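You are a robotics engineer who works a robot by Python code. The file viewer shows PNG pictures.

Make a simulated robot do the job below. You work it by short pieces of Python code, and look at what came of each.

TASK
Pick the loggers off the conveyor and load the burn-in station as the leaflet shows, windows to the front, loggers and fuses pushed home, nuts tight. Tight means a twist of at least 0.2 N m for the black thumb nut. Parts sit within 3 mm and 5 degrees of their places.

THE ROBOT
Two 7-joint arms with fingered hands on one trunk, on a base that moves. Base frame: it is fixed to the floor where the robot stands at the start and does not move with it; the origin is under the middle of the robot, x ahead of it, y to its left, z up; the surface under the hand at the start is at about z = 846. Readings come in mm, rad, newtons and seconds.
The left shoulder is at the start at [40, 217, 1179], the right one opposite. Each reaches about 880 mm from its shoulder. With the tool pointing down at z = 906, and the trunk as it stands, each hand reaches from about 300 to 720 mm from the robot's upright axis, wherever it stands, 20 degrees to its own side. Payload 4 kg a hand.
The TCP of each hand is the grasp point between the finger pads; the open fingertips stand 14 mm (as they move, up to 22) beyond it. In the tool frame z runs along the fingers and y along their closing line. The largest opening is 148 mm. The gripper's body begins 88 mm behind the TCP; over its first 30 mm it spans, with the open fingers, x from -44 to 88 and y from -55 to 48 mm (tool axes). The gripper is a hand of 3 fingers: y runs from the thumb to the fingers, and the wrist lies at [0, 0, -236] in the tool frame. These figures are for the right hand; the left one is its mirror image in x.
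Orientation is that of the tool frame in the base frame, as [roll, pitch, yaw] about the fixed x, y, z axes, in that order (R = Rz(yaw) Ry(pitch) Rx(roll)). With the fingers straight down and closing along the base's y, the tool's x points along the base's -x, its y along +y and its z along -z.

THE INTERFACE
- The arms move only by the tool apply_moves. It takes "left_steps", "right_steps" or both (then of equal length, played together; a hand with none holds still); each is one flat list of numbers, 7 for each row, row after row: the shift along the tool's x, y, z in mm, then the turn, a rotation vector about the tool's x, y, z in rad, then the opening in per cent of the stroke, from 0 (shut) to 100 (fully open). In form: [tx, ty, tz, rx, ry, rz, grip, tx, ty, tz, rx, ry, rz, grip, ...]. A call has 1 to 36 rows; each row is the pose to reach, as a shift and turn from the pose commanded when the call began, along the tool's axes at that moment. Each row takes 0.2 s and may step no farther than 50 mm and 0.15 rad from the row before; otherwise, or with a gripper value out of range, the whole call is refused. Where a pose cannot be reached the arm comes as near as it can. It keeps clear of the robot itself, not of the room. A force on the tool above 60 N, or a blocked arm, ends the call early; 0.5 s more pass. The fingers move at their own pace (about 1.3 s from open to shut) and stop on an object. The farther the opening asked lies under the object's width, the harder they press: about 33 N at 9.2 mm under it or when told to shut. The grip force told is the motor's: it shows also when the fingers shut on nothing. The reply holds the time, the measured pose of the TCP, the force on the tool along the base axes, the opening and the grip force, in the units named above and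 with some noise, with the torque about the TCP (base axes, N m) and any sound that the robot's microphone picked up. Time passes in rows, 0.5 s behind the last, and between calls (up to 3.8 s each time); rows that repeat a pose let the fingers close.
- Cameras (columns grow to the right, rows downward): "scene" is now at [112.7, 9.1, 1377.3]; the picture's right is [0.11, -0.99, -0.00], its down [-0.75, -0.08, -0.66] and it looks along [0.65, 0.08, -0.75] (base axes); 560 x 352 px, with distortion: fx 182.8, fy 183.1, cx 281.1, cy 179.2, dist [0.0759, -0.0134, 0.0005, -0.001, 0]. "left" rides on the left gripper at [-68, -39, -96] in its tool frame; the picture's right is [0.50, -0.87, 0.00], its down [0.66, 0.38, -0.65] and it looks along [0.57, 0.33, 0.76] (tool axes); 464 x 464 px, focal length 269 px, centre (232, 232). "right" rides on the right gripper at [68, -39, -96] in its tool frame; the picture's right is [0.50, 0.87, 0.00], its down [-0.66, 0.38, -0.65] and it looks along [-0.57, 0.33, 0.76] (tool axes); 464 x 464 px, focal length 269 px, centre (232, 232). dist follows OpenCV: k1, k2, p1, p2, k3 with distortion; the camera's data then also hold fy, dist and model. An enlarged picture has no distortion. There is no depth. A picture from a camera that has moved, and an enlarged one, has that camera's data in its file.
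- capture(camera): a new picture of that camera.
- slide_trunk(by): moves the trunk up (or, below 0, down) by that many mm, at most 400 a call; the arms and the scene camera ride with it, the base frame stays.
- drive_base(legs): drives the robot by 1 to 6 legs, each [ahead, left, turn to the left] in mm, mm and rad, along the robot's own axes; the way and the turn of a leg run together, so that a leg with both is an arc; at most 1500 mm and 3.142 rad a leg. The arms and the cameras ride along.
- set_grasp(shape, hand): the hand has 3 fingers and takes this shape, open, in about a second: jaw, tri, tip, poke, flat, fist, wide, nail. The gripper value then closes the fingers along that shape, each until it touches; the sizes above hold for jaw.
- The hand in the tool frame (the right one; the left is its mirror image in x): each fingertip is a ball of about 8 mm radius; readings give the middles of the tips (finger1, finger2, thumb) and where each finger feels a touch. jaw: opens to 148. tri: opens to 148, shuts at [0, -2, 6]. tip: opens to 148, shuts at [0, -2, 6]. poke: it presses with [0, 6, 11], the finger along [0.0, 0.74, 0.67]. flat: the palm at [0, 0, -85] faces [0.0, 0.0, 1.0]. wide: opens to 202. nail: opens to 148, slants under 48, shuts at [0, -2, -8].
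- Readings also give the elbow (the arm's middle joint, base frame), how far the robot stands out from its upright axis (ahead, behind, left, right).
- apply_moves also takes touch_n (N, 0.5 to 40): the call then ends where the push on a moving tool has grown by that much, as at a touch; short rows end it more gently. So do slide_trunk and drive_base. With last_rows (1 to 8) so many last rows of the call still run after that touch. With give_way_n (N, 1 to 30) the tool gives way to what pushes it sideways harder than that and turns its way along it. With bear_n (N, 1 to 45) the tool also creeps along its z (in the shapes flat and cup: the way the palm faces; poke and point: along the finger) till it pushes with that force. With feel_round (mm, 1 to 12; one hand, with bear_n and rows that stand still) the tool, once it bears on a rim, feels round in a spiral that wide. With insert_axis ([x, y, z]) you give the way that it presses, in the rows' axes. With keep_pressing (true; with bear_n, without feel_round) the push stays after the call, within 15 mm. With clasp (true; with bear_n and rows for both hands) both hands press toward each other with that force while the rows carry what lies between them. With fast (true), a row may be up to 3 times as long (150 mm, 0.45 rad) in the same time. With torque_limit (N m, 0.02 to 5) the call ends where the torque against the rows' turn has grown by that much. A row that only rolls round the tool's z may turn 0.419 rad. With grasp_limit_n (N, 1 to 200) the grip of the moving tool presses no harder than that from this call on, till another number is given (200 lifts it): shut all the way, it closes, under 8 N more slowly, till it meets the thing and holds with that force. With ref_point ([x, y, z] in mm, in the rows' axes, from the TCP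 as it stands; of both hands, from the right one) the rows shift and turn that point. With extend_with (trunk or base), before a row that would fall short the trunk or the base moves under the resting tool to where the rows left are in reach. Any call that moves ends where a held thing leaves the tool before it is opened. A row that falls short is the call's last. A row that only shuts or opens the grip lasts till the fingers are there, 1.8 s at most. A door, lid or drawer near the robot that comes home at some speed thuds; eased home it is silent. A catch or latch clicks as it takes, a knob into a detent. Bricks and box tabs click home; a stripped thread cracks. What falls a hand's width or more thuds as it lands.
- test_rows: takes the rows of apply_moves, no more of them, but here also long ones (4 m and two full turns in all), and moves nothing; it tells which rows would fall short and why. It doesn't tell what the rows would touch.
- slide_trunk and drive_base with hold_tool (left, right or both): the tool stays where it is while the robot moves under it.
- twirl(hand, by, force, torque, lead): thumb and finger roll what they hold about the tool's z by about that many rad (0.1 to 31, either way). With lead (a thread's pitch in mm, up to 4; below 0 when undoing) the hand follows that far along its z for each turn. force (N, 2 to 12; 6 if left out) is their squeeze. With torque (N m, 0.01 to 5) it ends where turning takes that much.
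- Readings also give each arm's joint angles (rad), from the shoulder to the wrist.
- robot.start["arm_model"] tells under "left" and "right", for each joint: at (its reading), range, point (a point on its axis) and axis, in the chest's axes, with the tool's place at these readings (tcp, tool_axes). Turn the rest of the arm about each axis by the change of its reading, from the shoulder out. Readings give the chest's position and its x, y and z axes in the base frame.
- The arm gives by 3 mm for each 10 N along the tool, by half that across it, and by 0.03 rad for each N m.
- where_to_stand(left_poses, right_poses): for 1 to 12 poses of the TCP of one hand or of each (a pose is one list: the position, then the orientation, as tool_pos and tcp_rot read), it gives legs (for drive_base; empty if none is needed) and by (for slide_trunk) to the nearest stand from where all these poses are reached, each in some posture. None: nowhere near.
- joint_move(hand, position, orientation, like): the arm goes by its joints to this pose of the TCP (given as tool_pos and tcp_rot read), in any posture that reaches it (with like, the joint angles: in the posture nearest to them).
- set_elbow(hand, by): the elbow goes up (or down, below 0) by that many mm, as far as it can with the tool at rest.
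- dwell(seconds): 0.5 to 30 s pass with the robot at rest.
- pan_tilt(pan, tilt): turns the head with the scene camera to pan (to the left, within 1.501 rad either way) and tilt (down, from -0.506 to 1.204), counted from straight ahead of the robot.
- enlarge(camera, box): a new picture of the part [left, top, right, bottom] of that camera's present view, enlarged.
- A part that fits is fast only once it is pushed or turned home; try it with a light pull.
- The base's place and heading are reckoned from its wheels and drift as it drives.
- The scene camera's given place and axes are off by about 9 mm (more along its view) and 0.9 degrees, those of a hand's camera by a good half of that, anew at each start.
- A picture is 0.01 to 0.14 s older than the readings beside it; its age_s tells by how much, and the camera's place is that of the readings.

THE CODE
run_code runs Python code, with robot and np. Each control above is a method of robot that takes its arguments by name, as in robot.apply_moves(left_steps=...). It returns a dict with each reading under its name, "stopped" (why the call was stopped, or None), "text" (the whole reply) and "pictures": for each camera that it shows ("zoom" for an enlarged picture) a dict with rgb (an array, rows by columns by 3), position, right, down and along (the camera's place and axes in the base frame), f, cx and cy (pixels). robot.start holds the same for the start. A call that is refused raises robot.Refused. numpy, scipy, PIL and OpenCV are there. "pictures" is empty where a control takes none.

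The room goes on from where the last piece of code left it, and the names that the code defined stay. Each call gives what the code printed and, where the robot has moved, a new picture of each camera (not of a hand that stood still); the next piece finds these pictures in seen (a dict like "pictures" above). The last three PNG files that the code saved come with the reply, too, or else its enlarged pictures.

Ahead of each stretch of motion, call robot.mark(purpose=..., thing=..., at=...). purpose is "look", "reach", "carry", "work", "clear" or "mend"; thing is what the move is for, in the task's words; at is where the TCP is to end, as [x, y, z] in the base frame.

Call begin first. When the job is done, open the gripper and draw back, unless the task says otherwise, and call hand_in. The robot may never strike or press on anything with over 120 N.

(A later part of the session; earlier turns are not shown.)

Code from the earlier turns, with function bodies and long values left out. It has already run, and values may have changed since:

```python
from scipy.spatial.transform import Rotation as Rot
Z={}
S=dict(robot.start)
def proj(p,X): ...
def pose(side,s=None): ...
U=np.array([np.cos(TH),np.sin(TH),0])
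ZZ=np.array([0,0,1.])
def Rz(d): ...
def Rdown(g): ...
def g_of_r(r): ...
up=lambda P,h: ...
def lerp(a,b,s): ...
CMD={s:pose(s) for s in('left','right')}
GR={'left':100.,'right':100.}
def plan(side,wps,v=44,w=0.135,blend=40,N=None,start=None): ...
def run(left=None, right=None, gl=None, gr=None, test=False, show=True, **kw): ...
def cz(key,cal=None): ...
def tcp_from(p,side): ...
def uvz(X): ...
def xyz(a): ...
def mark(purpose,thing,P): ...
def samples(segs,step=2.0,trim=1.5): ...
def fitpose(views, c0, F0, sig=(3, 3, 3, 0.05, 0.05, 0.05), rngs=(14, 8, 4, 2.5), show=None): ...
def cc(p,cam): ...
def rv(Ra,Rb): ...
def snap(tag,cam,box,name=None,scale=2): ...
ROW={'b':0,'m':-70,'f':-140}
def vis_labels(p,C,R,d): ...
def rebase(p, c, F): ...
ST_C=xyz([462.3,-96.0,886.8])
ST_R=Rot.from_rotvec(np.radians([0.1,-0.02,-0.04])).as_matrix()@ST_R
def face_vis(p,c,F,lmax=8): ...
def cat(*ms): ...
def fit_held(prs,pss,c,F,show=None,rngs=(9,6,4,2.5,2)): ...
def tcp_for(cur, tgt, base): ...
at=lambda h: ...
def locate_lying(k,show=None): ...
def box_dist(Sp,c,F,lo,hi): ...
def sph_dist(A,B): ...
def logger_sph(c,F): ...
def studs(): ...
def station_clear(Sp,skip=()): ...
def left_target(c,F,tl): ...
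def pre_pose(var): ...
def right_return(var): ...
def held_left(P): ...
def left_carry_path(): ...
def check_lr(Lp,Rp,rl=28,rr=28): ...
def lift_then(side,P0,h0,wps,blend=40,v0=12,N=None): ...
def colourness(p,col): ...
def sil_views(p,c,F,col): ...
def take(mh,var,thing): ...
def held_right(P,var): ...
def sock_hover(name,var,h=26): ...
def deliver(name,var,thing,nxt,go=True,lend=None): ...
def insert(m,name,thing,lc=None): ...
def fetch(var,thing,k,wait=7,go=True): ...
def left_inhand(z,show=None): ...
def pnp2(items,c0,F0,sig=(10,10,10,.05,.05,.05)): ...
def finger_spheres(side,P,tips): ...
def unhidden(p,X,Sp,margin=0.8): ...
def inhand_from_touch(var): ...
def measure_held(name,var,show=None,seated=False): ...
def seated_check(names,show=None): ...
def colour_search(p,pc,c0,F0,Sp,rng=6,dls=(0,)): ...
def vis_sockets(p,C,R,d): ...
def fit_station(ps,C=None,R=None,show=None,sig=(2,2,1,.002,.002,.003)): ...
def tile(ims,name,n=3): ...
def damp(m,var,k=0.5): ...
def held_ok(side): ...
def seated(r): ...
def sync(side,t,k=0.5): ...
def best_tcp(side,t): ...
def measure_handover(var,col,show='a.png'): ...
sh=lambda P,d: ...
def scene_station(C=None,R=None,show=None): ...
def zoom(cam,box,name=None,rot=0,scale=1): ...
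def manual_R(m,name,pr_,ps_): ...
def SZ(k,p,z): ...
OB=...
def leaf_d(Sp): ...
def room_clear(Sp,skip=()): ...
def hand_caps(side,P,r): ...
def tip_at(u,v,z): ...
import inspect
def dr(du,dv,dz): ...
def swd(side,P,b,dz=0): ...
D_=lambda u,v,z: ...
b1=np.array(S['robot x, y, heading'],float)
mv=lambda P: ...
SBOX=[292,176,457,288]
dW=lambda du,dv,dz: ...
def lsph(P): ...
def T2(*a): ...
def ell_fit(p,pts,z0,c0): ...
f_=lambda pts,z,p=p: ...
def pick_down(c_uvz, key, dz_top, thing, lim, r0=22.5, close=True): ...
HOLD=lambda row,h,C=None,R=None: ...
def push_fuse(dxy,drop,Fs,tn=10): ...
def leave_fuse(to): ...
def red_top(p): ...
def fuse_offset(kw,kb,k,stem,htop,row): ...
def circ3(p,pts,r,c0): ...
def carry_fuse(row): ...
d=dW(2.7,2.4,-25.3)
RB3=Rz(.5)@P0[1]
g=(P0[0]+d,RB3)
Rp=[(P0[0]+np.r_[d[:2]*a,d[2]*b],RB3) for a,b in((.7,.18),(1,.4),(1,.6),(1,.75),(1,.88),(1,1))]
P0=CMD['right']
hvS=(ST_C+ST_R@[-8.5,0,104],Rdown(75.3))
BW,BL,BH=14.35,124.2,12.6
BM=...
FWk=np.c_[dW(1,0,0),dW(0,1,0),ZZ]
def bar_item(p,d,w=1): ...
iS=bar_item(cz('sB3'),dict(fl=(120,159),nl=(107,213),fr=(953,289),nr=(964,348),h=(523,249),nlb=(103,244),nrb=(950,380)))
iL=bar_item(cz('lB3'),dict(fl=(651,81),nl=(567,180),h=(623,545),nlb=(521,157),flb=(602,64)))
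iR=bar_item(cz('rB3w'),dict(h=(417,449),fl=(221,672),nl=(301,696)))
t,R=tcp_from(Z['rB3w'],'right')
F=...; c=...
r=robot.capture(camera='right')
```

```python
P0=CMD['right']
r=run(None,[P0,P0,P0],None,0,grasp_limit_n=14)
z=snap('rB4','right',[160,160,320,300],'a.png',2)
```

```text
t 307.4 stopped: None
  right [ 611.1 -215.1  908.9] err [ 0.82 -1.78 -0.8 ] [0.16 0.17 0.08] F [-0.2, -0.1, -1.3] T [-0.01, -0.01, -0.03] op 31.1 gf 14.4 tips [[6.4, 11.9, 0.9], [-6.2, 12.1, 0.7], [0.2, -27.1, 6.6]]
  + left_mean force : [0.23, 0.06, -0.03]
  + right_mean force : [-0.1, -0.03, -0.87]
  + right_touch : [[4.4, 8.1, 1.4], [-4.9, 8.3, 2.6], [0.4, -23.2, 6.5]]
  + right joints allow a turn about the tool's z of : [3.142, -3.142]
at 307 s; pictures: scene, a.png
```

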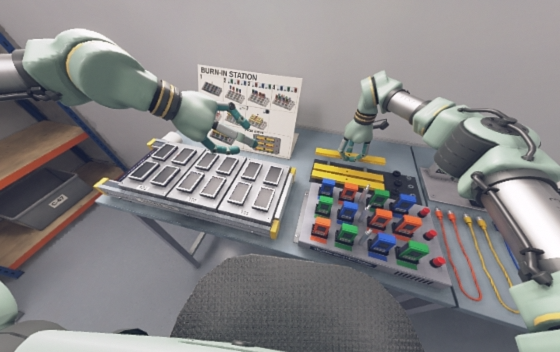

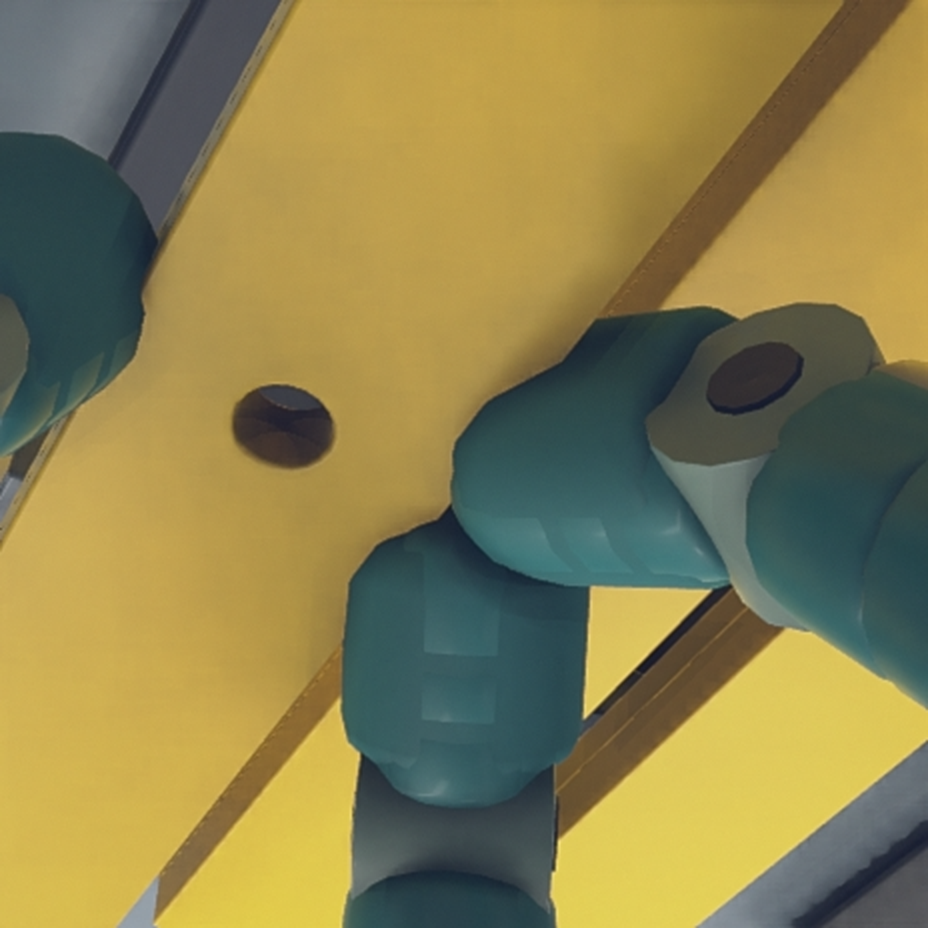

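```python
def circle_pts(r,z=0,n=20,a0=0,a1=360,c=(0,0)):
    A=np.radians(np.linspace(a0,a1,n,endpoint=(a1-a0)<360));return np.c_[c[0]+r*np.cos(A),c[1]+r*np.sin(A),z+0*A],np.c_[-np.sin(A),np.cos(A),0*A]
def bar_model(p,c,F,Sp,step=5):
    cam=F.T@(p['position']-c);segs=[(BM['fl'],BM['fr']),(BM['nl'],BM['nr'])]
    M=[samples(segs,step,2),samples([(BM['fl'],BM['nl']),(BM['fr'],BM['nr'])],3,2),circle_pts(3.45,0,14)]
    if cam[0]<-BW-25: M.append(samples([(BM['nlb'],BM['nrb'])],step,2))
    P,Tn=cat(*M);ok=unhidden(p,c+P@F.T,Sp,2.5);uv=proj(p,c+P@F.T);h,w=p['rgb'].shape[:2]
    ok&=(uv[:,0]>4)&(uv[:,1]>4)&(uv[:,0]<w-4)&(uv[:,1]<h-4)&((c+P@F.T-p['position'])@p['along']>20)
    return P[ok],Tn[ok]
def hand_sph(P):
    Sp=finger_spheres('right',P,S['right_fingertips']);H=hand_caps('right',P,20)[36:40]
    return np.r_[Sp,H]
def fit_bar(ps,c,F,P,show=None,sig=(3,3,3,.05,.05,.05),rngs=(8,5,3)):
    Sp=hand_sph(P)
    c,F,q=fitpose([(p,bar_model(p,c,F,Sp)) for p in ps],c,F,sig=sig,rngs=rngs)
    return fitpose([(p,bar_model(p,c,F,Sp)) for p in ps],c,F,sig=sig,rngs=(2.5,2),show=show)
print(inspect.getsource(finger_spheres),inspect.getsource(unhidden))
snap('rB4w','right',[60,0,464,380]);snap('sB4','scene',[308,135,398,191]);snap('lB4','left',[225,0,325,155])
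Pt=tcp_from(Z['rB4w'],'right')
for ks in(['rB4w','rB4'],['sB4'],['lB4']):
    c1,F1,q=fit_bar([cz(k) for k in ks],c,F,Pt,show=ks[0][0]+'.png',rngs=(10,6,4));print(ks,uvz(c1),np.degrees(Rot.from_matrix(FWk.T@F1).as_rotvec()),q,'in tool',Pt[1].T@(c1-Pt[0]))
```

```text
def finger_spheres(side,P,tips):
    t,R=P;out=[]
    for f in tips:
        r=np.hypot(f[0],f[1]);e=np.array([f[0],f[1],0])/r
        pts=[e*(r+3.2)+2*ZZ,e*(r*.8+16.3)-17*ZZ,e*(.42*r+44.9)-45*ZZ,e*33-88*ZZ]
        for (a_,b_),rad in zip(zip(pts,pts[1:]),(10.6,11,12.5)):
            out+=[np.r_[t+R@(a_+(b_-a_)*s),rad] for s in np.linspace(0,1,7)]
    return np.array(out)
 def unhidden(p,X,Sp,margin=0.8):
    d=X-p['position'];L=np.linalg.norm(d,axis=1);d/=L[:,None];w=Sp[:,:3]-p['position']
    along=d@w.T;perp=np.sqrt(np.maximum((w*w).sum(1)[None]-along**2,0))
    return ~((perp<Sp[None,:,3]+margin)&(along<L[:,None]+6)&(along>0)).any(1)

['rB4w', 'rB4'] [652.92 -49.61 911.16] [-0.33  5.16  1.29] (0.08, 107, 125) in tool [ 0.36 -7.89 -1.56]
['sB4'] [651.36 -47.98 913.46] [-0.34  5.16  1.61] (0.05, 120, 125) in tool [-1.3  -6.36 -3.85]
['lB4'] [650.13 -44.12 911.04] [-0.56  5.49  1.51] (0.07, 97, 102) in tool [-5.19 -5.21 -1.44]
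at 307 s; pictures: r.png, s.png, l.png
```

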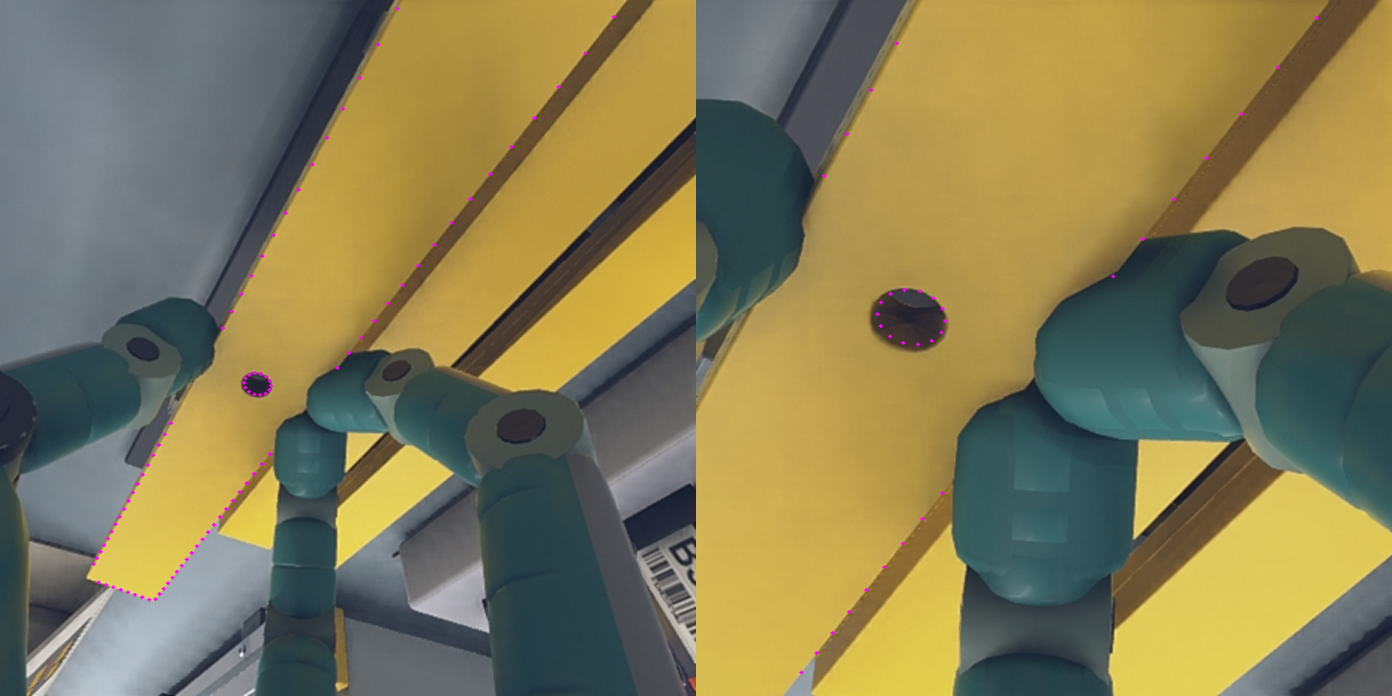

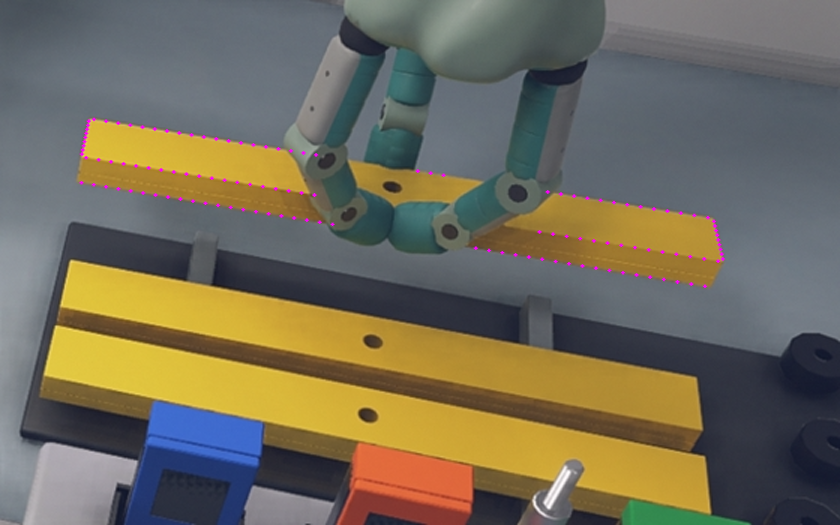

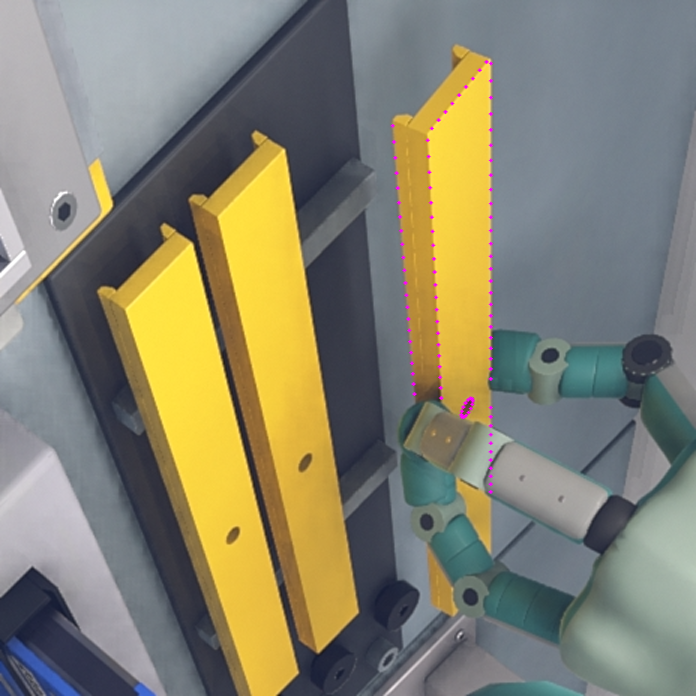

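```python
def bar_model(p,c,F,Sp,step=5):
    cam=F.T@(p['position']-c);segs=[(BM['fl'],BM['fr']),(BM['nl'],BM['nr'])]
    M=[samples(segs,step,2),samples([(BM['fl'],BM['nl']),(BM['fr'],BM['nr'])],3,2),circle_pts(4.05,0,14)]
    if cam[0]<-BW-25: M.append(samples([(BM['nlb'],BM['nrb'])],step,2))
    P,Tn=cat(*M);ok=unhidden(p,c+P@F.T,Sp,2.5);uv=proj(p,c+P@F.T);h,w=p['rgb'].shape[:2]
    ok&=(uv[:,0]>4)&(uv[:,1]>4)&(uv[:,0]<w-4)&(uv[:,1]<h-4)&((c+P@F.T-p['position'])@p['along']>20)
    return P[ok],Tn[ok]
c1,F1,q=fit_bar([cz('rB4w'),cz('rB4')],c,F,Pt,rngs=(10,6,4));inBar=(Pt[1].T@(c1-Pt[0]),Pt[1].T@F1);print(inBar[0],q,np.degrees(Rot.from_matrix(FWk.T@F1).as_rotvec()))
def bar_tcp(row,h,C=None,R=None,ib=None):
    C=ST_C if C is None else C;R=ST_R if R is None else R;ib=ib or inBar
    Rt=R@ib[1].T;return C+R@[ROW[row],0,h]-Rt@ib[0],Rt
def bar_sph(P):
    c=P[0]+P[1]@inBar[0];F=P[1]@inBar[1];return np.array([np.r_[c+F@[x,y,-6.3],6.5] for x in(-8,8) for y in np.linspace(-118,118,25)])
def carry_bar(row,pre=()):
    P0=CMD['right'];Ps=pre[-1] if pre else P0;hv=bar_tcp(row,100);top=bar_tcp(row,112);zt=top[0][2]
    d=(Ps[0]-hv[0])[:2];d/=np.linalg.norm(d);u0=uvz(Ps[0])
    w1=(xyz([min(u0[0],max(u0[0]-25,545)),u0[1]-8,zt+4]),lerp(Ps,hv,.6)[1])
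    Rp=list(pre)+plan('right',[w1,(np.r_[hv[0][:2]+d*10,zt+2],hv[1]),hv],start=Ps,blend=[45,10],v=30)
    cl=[room_clear(np.r_[bar_sph(P),hand_caps('right',P,25)],('bars','table')) for P in Rp];print(len(Rp),[x[1] for x in cl],round(swd('right',hv,b1)))
    rt=run(None,Rp+[bar_tcp(row,71)],None,0,test=True)
    if 'every row' in rt['text'] and min(x[1] for x in cl)>3:
        mark('carry','yellow bar',hv);return run(None,Rp,None,0)
r=carry_bar('b')
```

```text
[-0.53 -7.8  -1.12] (0.09, 121, 121) [-0.37  6.26  1.3 ]
11 [85, 89, 99, 115, 101, 76, 51, 29, 21, 12, 8] 399
every row is in reach
t 310.8 stopped: None
  right [ 416.  -213.7  984.8] err [ 1.84 -2.6  -0.05] [0.16 0.23 0.04] F [0.5, 0.0, -1.7] T [-0.02, 0.05, 0.03] op 31.0 gf 13.9 tips [[6.5, 11.5, 1.1], [-6.2, 12.1, 0.7], [0.2, -27.1, 6.6]]
  + right_touch : [[4.7, 7.7, 2.6], [-5.0, 8.6, 2.7], [0.7, -22.4, 6.3]]
  + right joints allow a turn about the tool's z of : [2.618, -4.014]
at 311 s; pictures: scene, right
```

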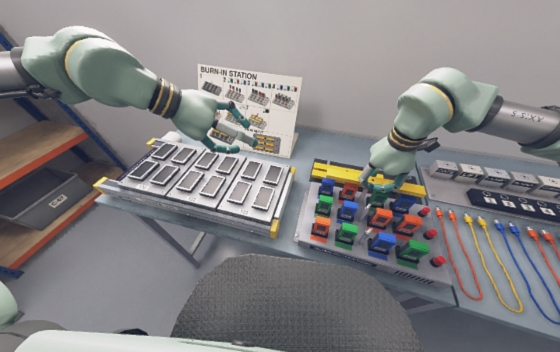

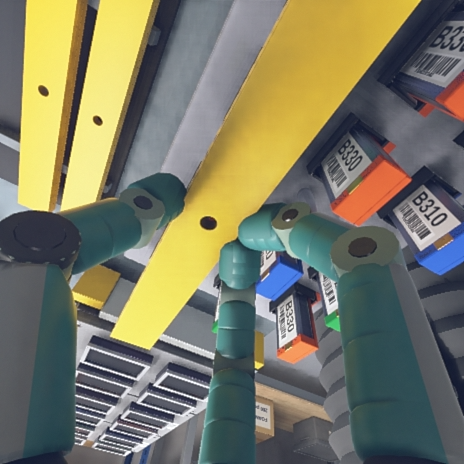

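```python
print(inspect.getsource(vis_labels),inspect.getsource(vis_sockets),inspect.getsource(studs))
snap('sC1','scene',[305,150,450,275],'a.png',2);snap('lC1','left',[120,100,290,290],'b.png',2);snap('rC1w','right',[0,0,464,464]);snap('rC1','right',[160,160,320,300],'c.png',2)
```

```text
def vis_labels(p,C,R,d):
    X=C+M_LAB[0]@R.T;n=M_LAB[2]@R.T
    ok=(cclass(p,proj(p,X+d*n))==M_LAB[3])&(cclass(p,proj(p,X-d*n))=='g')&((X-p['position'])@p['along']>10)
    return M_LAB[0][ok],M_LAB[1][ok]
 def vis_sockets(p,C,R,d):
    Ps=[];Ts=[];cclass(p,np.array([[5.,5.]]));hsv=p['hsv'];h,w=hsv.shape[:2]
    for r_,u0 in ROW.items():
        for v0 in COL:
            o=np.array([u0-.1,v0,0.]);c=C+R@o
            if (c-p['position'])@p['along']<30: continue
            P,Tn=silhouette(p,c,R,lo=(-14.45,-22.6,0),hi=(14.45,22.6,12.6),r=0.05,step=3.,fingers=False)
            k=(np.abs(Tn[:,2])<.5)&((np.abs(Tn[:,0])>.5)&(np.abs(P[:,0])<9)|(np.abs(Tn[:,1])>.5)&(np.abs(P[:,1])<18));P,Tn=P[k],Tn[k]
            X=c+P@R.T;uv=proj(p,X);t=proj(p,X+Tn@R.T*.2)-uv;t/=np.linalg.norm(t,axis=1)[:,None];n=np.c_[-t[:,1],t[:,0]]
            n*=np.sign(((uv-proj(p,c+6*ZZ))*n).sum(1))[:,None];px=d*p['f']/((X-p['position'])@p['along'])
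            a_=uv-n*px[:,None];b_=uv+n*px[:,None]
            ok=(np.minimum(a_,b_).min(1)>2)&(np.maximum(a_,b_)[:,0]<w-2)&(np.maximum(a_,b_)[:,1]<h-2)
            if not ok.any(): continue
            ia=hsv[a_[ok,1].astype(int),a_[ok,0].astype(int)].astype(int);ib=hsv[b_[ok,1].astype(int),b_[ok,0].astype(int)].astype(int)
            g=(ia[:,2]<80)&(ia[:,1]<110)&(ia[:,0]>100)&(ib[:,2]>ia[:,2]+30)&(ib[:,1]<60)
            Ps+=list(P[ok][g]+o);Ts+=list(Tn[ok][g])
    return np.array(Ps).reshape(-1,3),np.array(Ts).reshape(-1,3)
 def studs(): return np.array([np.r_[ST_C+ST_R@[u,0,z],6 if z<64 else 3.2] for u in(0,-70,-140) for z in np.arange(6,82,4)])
at 311 s; pictures: a.png, b.png, c.png
```

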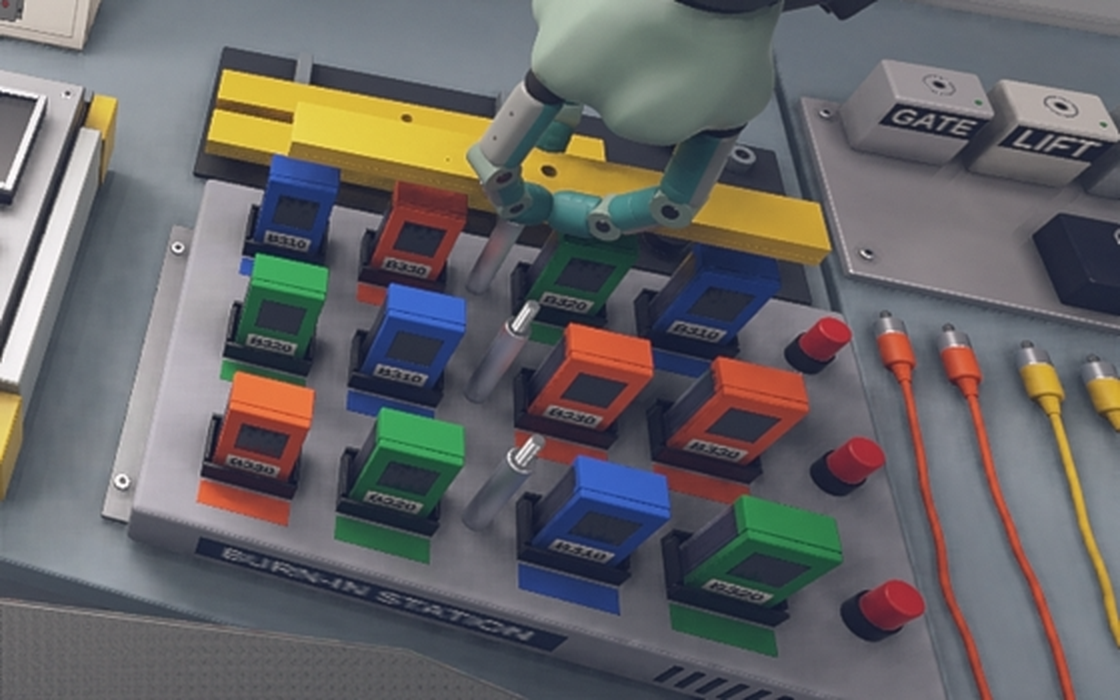

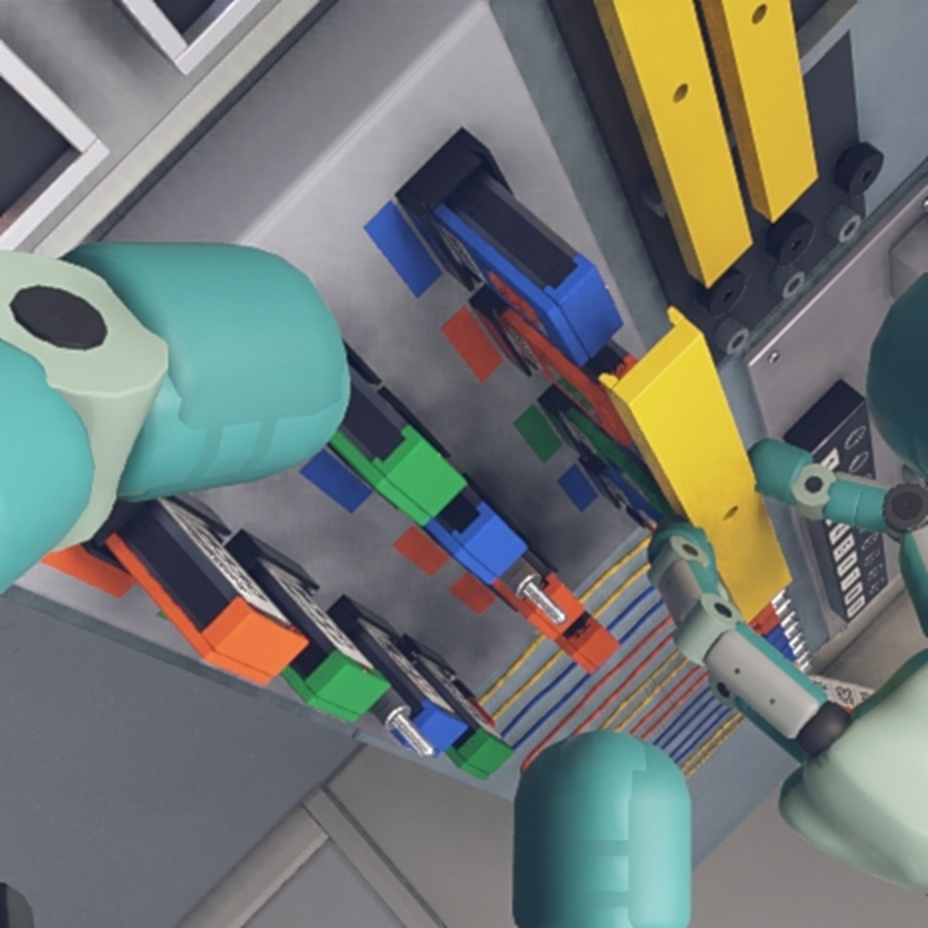

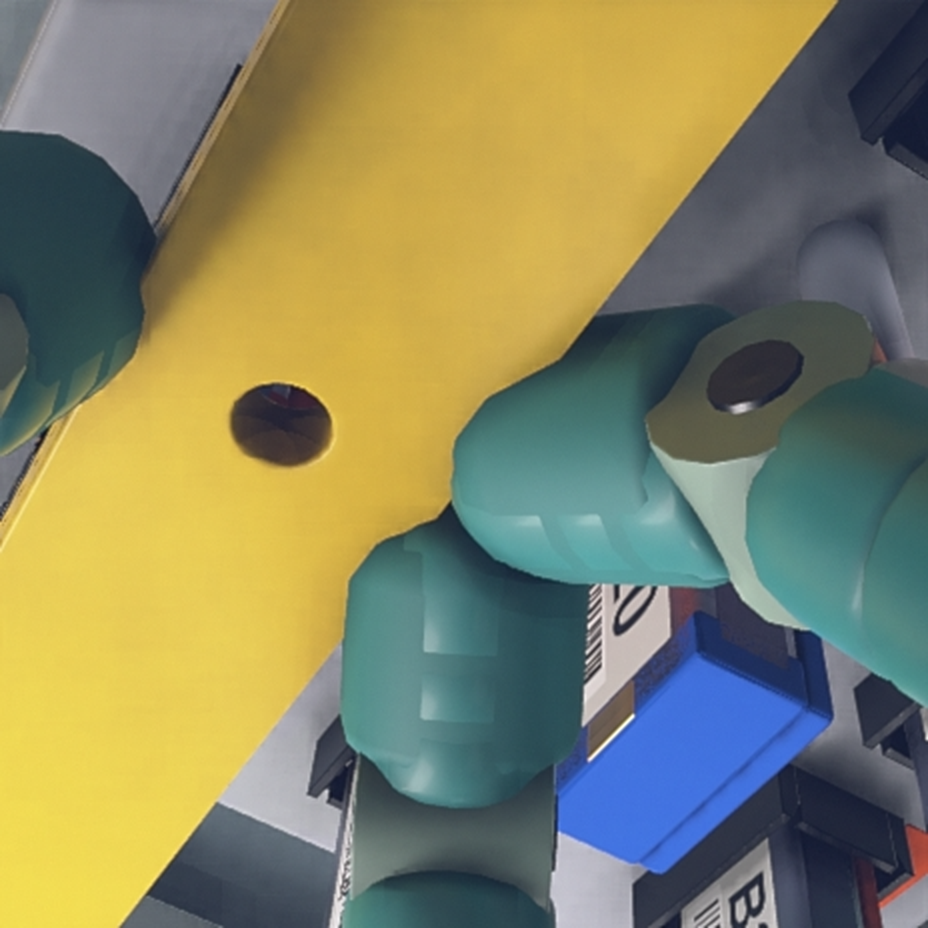

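```python
def measure_bar(row,tag,lbox=[120,100,290,290],show='a.png',ib=None):
    ib=ib or inBar
    snap('r'+tag+'w','right',[60,0,464,380]);snap('r'+tag,'right',[160,160,320,300]);Pt=tcp_from(Z['r'+tag+'w'],'right')
    c0,F0=Pt[0]+Pt[1]@ib[0],Pt[1]@ib[1]
    cr_,Fr_,qr=fit_bar([cz('r'+tag+'w'),cz('r'+tag)],c0,F0,Pt,rngs=(10,6,4))
    sc_=cc(robot.capture(camera='scene')['pictures']['scene'],'s');uv=proj(sc_,cr_+np.array([BM[k] for k in BM])@Fr_.T);lo=uv.min(0)-8;hi=uv.max(0)+8
    snap('s'+tag+'w','scene',SBOX);snap('s'+tag,'scene',[int(lo[0]),int(lo[1])-10,int(hi[0]),int(hi[1])+25])
    lc_=cc(robot.capture(camera='left')['pictures']['left'],'l');uv=proj(lc_,cr_+np.array([BM[k] for k in BM])@Fr_.T);lo=uv.min(0)-10;hi=uv.max(0)+10
    snap('l'+tag+'w','left',lbox);snap('l'+tag,'left',[int(lo[0]),int(lo[1]),int(hi[0]),int(hi[1])])
    cS,FS,q1=fit_station([cz('s'+tag+'w'),cz('s'+tag)],ST_C+2*U);cL,FL,q2=fit_station([cz('l'+tag+'w')]);print('station scene',uvz(cS),q1,'left',uvz(cL),rv(FL,ST_R),q2)
    s_=rebase(cz('s'+tag),cS,FS);l_=rebase(cz('l'+tag),cL,FL)
    Ps=(ST_R.T@(Pt[0]-ST_C),ST_R.T@Pt[1]);c0s,F0s=ST_R.T@(cr_-ST_C),ST_R.T@Fr_
    Sp=hand_sph(Ps);Ll=finger_spheres('left',(FL.T@(pose('left')[0]-cL),FL.T@pose('left')[1]),S['left_fingertips'])
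    def mdl(p,c,F):
        P,Tn=bar_model(p,c,F,Sp,4)
        if p is l_: ok=unhidden(p,c+P@F.T,Ll,1);P,Tn=P[ok],Tn[ok]
        return P,Tn
    c,F=c0s,F0s
    for rg in((12,8,5),(4,3),(2.5,2)): c,F,q=fitpose([(p,mdl(p,c,F)) for p in(s_,l_)],c,F,sig=(3,3,3,.02,.01,.01),rngs=rg,show=show)
    ang_=lambda F:np.degrees(Rot.from_matrix(F).as_rotvec())
    print('by the hand',c0s-[ROW[row],0,0],ang_(F0s),qr,'in tool',Pt[1].T@(cr_-Pt[0]),'\nfrom outside',c-[ROW[row],0,0],ang_(F),q)
    return dict(c=c,F=F,ch=c0s,Fh=F0s,Pt=Pt,ib=(Pt[1].T@(cr_-Pt[0]),Pt[1].T@Fr_))
mb=measure_bar('b','C2')
```

```text
station scene [464.68 -94.4  887.02] (0.08, 255, 255) left [462.44 -94.35 886.95] [-0.15  0.11 -0.01] (0.08, 132, 132)
by the hand [  2.47  -4.14 101.57] [-0.32  0.95  0.28] (0.26, 103, 123) in tool [ 1.28 -9.01 -3.27] 
from outside [ 1.5  -2.62 99.81] [ 0.03 -1.03  0.16] (0.2, 268, 298)
at 311 s; pictures: a.png
```

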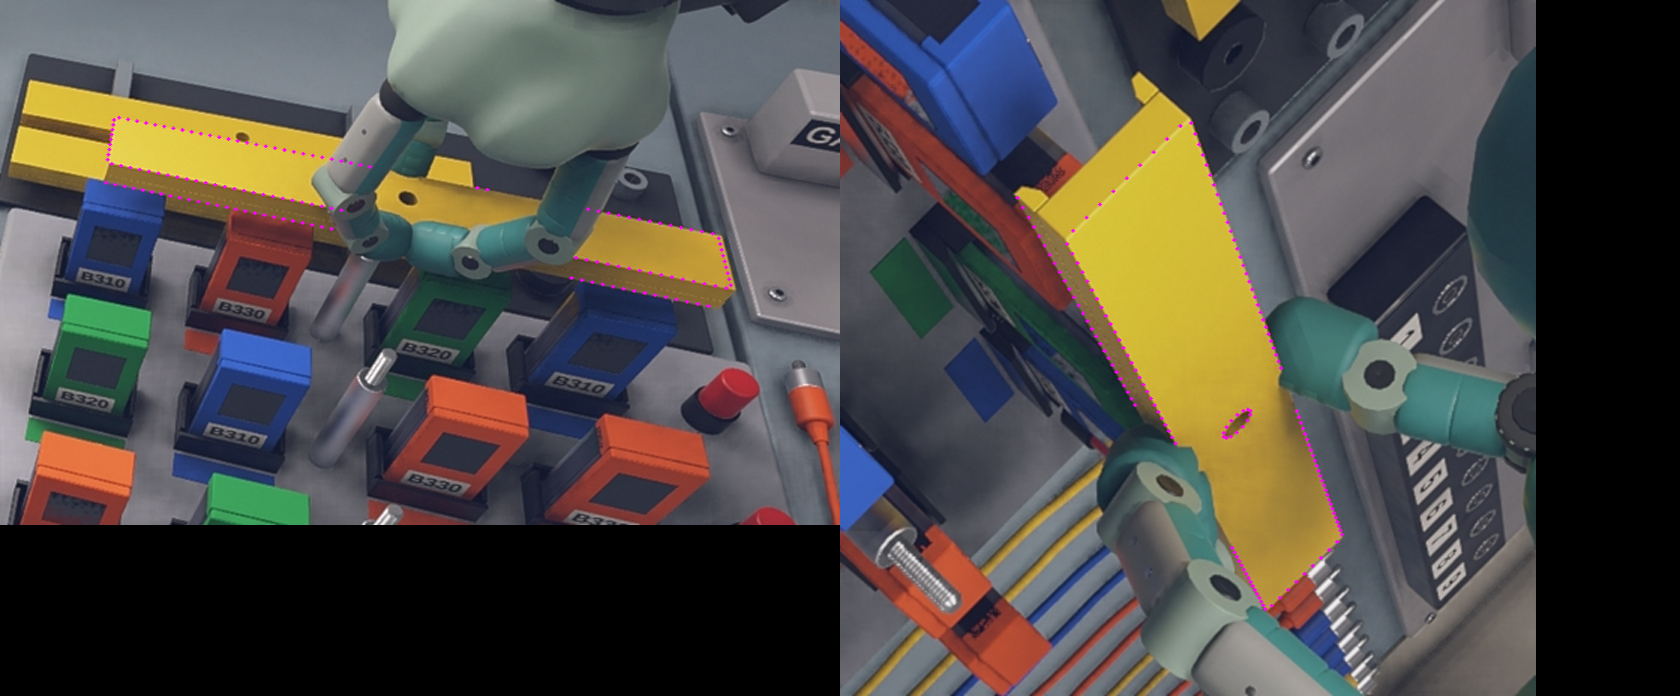

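```python
def lower_bar(mb,row,dxy=None,hs=(96,93,91,89,86,82,78,75,73,71,69.5,68,66.5),tn=5,k=1.0):
    P0=CMD['right'];c,F=mb['c'].copy(),mb['F'];off=c[:2]-[ROW[row],0]
    dxy=-off if dxy is None else np.array(dxy,float)
    Rc=ST_R@Rot.from_rotvec(-k*Rot.from_matrix(F).as_rotvec()).as_matrix()@ST_R.T
    arm=P0[1]@inBar[0];hs=[h for h in hs if h<c[2]-1]
    Rp=[]
    for i,h in enumerate(hs):
        a_=.7 if i==0 else 1;Rr=lerp((arm,P0[1]),(arm,Rc@P0[1]),a_)[1]
        Rp.append((P0[0]+arm+ST_R@np.r_[dxy*a_,h-c[2]]-Rr@inBar[0],Rr))
    z0=pose('right')[0];mark('carry','yellow bar',Rp[-4]);r=run(None,Rp,None,0,touch_n=tn)
    if r['stopped']: CMD['right']=(CMD['right'][0],Rp[-1][1])
    mvd=ST_R.T@(pose('right')[0]-z0);print('moved',mvd,'top now at about',c[2]+mvd[2]);return r
r=lower_bar(mb,'b',[-.9,2.1],k=.7)
mb2=measure_bar('b','C3')
```

```text
t 313.8 stopped: stopped in row 13 (right hand): the force on the tool changed by as much as was asked; the commanded pose now lies on the row's line, as far along as the tool got
  right [ 413.5 -211.4  957.3] err [-0.31 -2.64  5.67] [-0.04  0.06  0.1 ] F [-0.2, 0.8, 1.4] T [0.0, -0.03, 0.02] op 31.1 gf 13.9 tips [[6.3, 11.7, 1.0], [-6.2, 12.1, 0.7], [0.2, -27.1, 6.6]]
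  + right_touch : [[4.5, 7.8, 3.0], [-4.5, 8.2, 3.4], [-0.6, -22.9, 5.8]]
  + right joints allow a turn about the tool's z of : [2.618, -4.014]
  + stopped in row 13 (right hand) : the force on the tool changed by as much as was asked; the commanded pose now lies on the row's line, as far along as the tool got
moved [ -3.     1.54 -27.5 ] top now at about 72.30959935030451
station scene [464.69 -94.52 886.78] (0.07, 269, 269) left [462.4  -94.31 887.06] [-0.13  0.1  -0.01] (0.08, 144, 144)
by the hand [ 0.65 -1.1  74.8 ] [-0.7  -0.54  0.51] (0.25, 105, 127) in tool [ 1.4  -9.19 -4.38] 
from outside [-0.89  0.31 72.77] [-0.17 -0.28  0.24] (0.21, 270, 308)
at 314 s; pictures: scene, right, a.png
```

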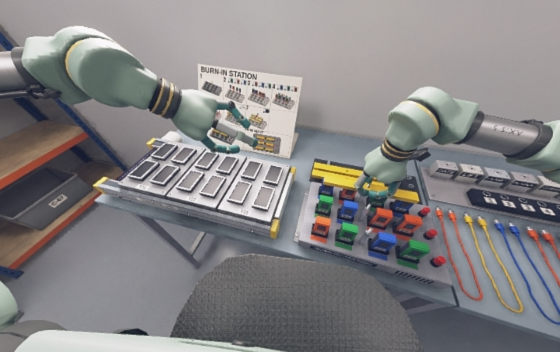

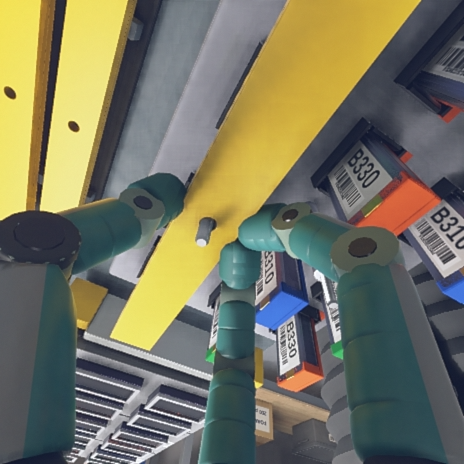

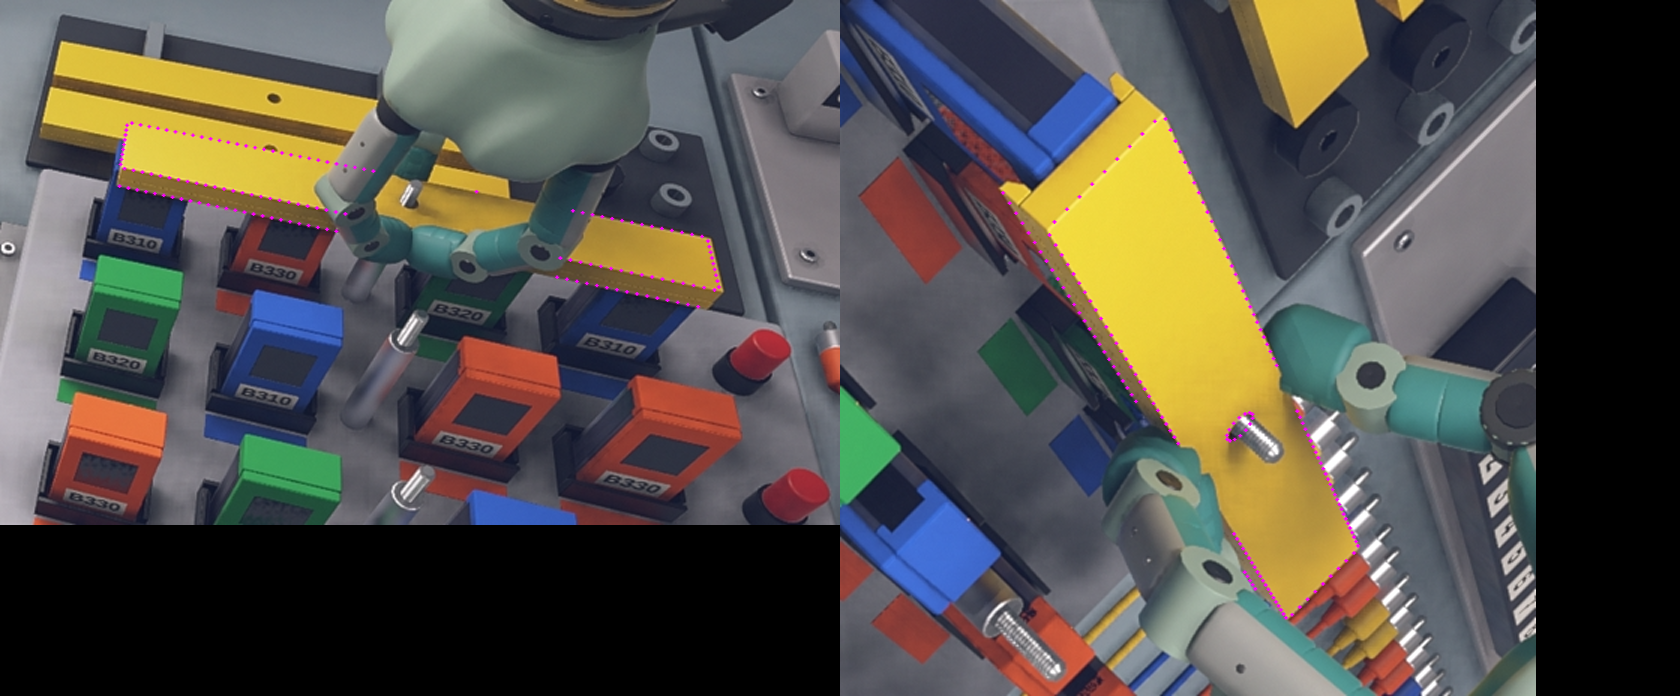

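```python
def bar_box(row): 
    c=uvz(ST_C+ST_R@[ROW[row],0,0]);return ((c[0]-15,c[1]-125,946),(c[0]+15,c[1]+125,959.5))
def leave_bar(hv,r1,u_via):
    P0=CMD['right'];u0=uvz(P0[0]);uh=uvz(hv[0])
    Rp=[P0,P0,up(P0,6)]+plan('right',[up(P0,40),(xyz([u_via,uh[1]-10,u0[2]+36]),hv[1]),(xyz([uh[0]-3,uh[1],uh[2]+30]),hv[1]),hv],start=up(P0,6),blend=[15,40,20],v=38)
    cl=[room_clear(hand_caps('right',P,r1)) for P in Rp];print(len(Rp),cl[3:]);return Rp
OB['barb']=bar_box('b');OB['bars']=((544,-182,846),(618,74,873.5))
hvB=(xyz([596,-52,897]),Rdown(75.3));Rp=leave_bar(hvB,33,560)
rt=run(None,Rp,None,g_of_r(33.2),test=True)
mark('reach','yellow bar',hvB);r=run(None,Rp,None,g_of_r(33.2))
snap('rB5w','right',[0,0,464,464],'a.png',2);snap('lB5','left',[195,135,255,195],'b.png',2)
```

```text
12 [('barb', 4), ('barb', 21), ('barb', 21), ('barb', 36), ('barb', 57), ('bars', 70), ('bars', 39), ('bars', 18), ('bars', 9)]
every row is in reach
t 317.5 stopped: None
  right [ 563.2 -203.7  897.3] err [0.97 0.78 0.3 ] [-0.12 -0.   -0.09] F [-0.1, 0.7, -0.2] T [0.05, 0.0, 0.02] op 50.8 gf 0.1 tips [[28.9, 16.9, 5.9], [-28.2, 16.4, 6.2], [0.0, -33.5, 6.4]]
  + right joints allow a turn about the tool's z of : [2.967, -3.316]
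at 317 s; pictures: scene, right, a.png, b.png
```

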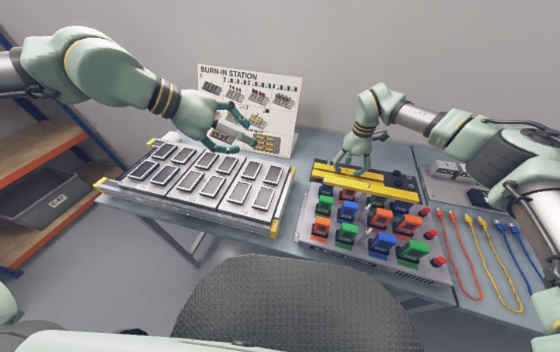

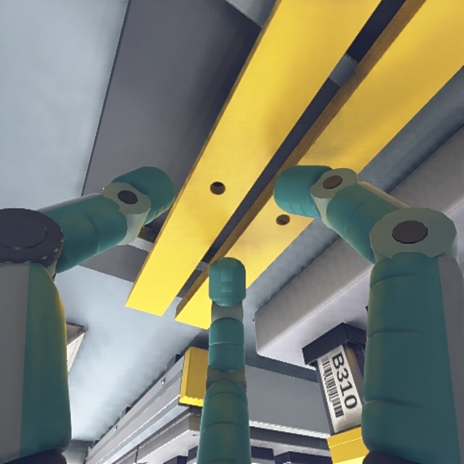

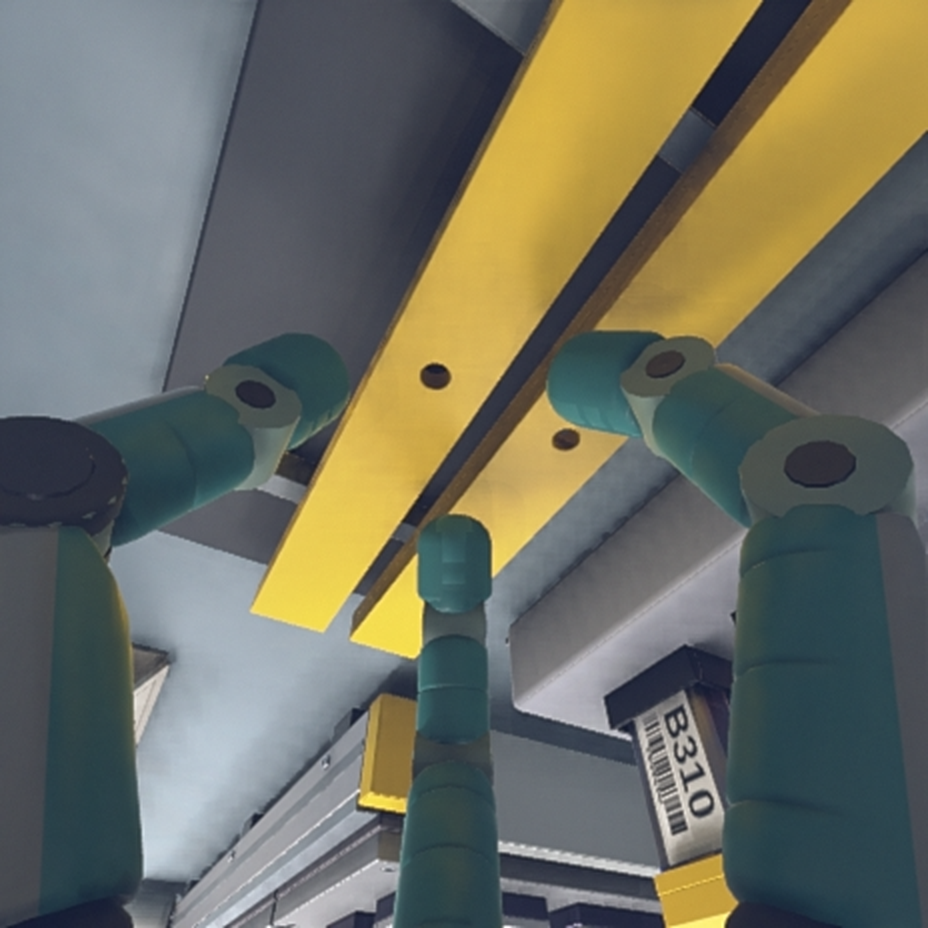

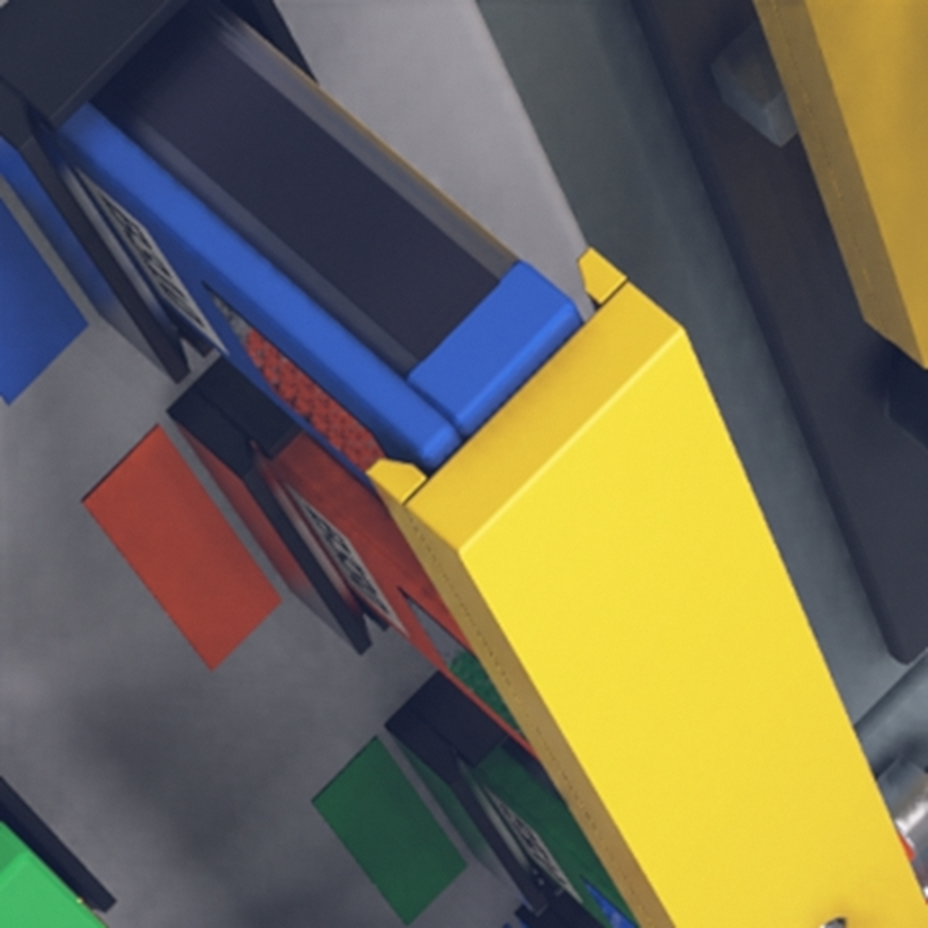

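```python
snap('rB5','right',[160,150,320,290]);snap('rB5v','right',[60,0,464,380]);Pt=tcp_from(Z['rB5v'],'right');BARS={}
for k,hp in((2,(435,376)),(1,(565,439))):
    c,F,q=fit_bar([cz('rB5v'),cz('rB5')],xyz(SZ('rB5w',hp,873.5)),FWk,Pt,show='a.png' if k==2 else 'b.png',sig=(3,3,2,.003,.003,.03),rngs=(6,4,3));BARS[k]=(c,F);print(k,uvz(c),np.degrees(Rot.from_matrix(FWk.T@F).as_rotvec()),q)
print(uvz(Pt[0]),[uvz(Pt[0]+Pt[1]@q).round(1) for q in np.array(S['right_fingertips'])],uvz(pose('right')[0]))
```

```text
2 [601.36 -54.63 873.83] [0.06 0.05 0.94] (0.18, 150, 155)
1 [560.87 -55.39 874.28] [0.06 0.03 0.33] (0.11, 96, 96)
[594.63 -50.66 896.75] [array([577.8, -79.6, 890.9]), array([578.2, -22.5, 890.5]), array([628.1, -50.6, 890.3])] [596.73 -50.99 897.3 ]
at 317 s; pictures: a.png, b.png
```

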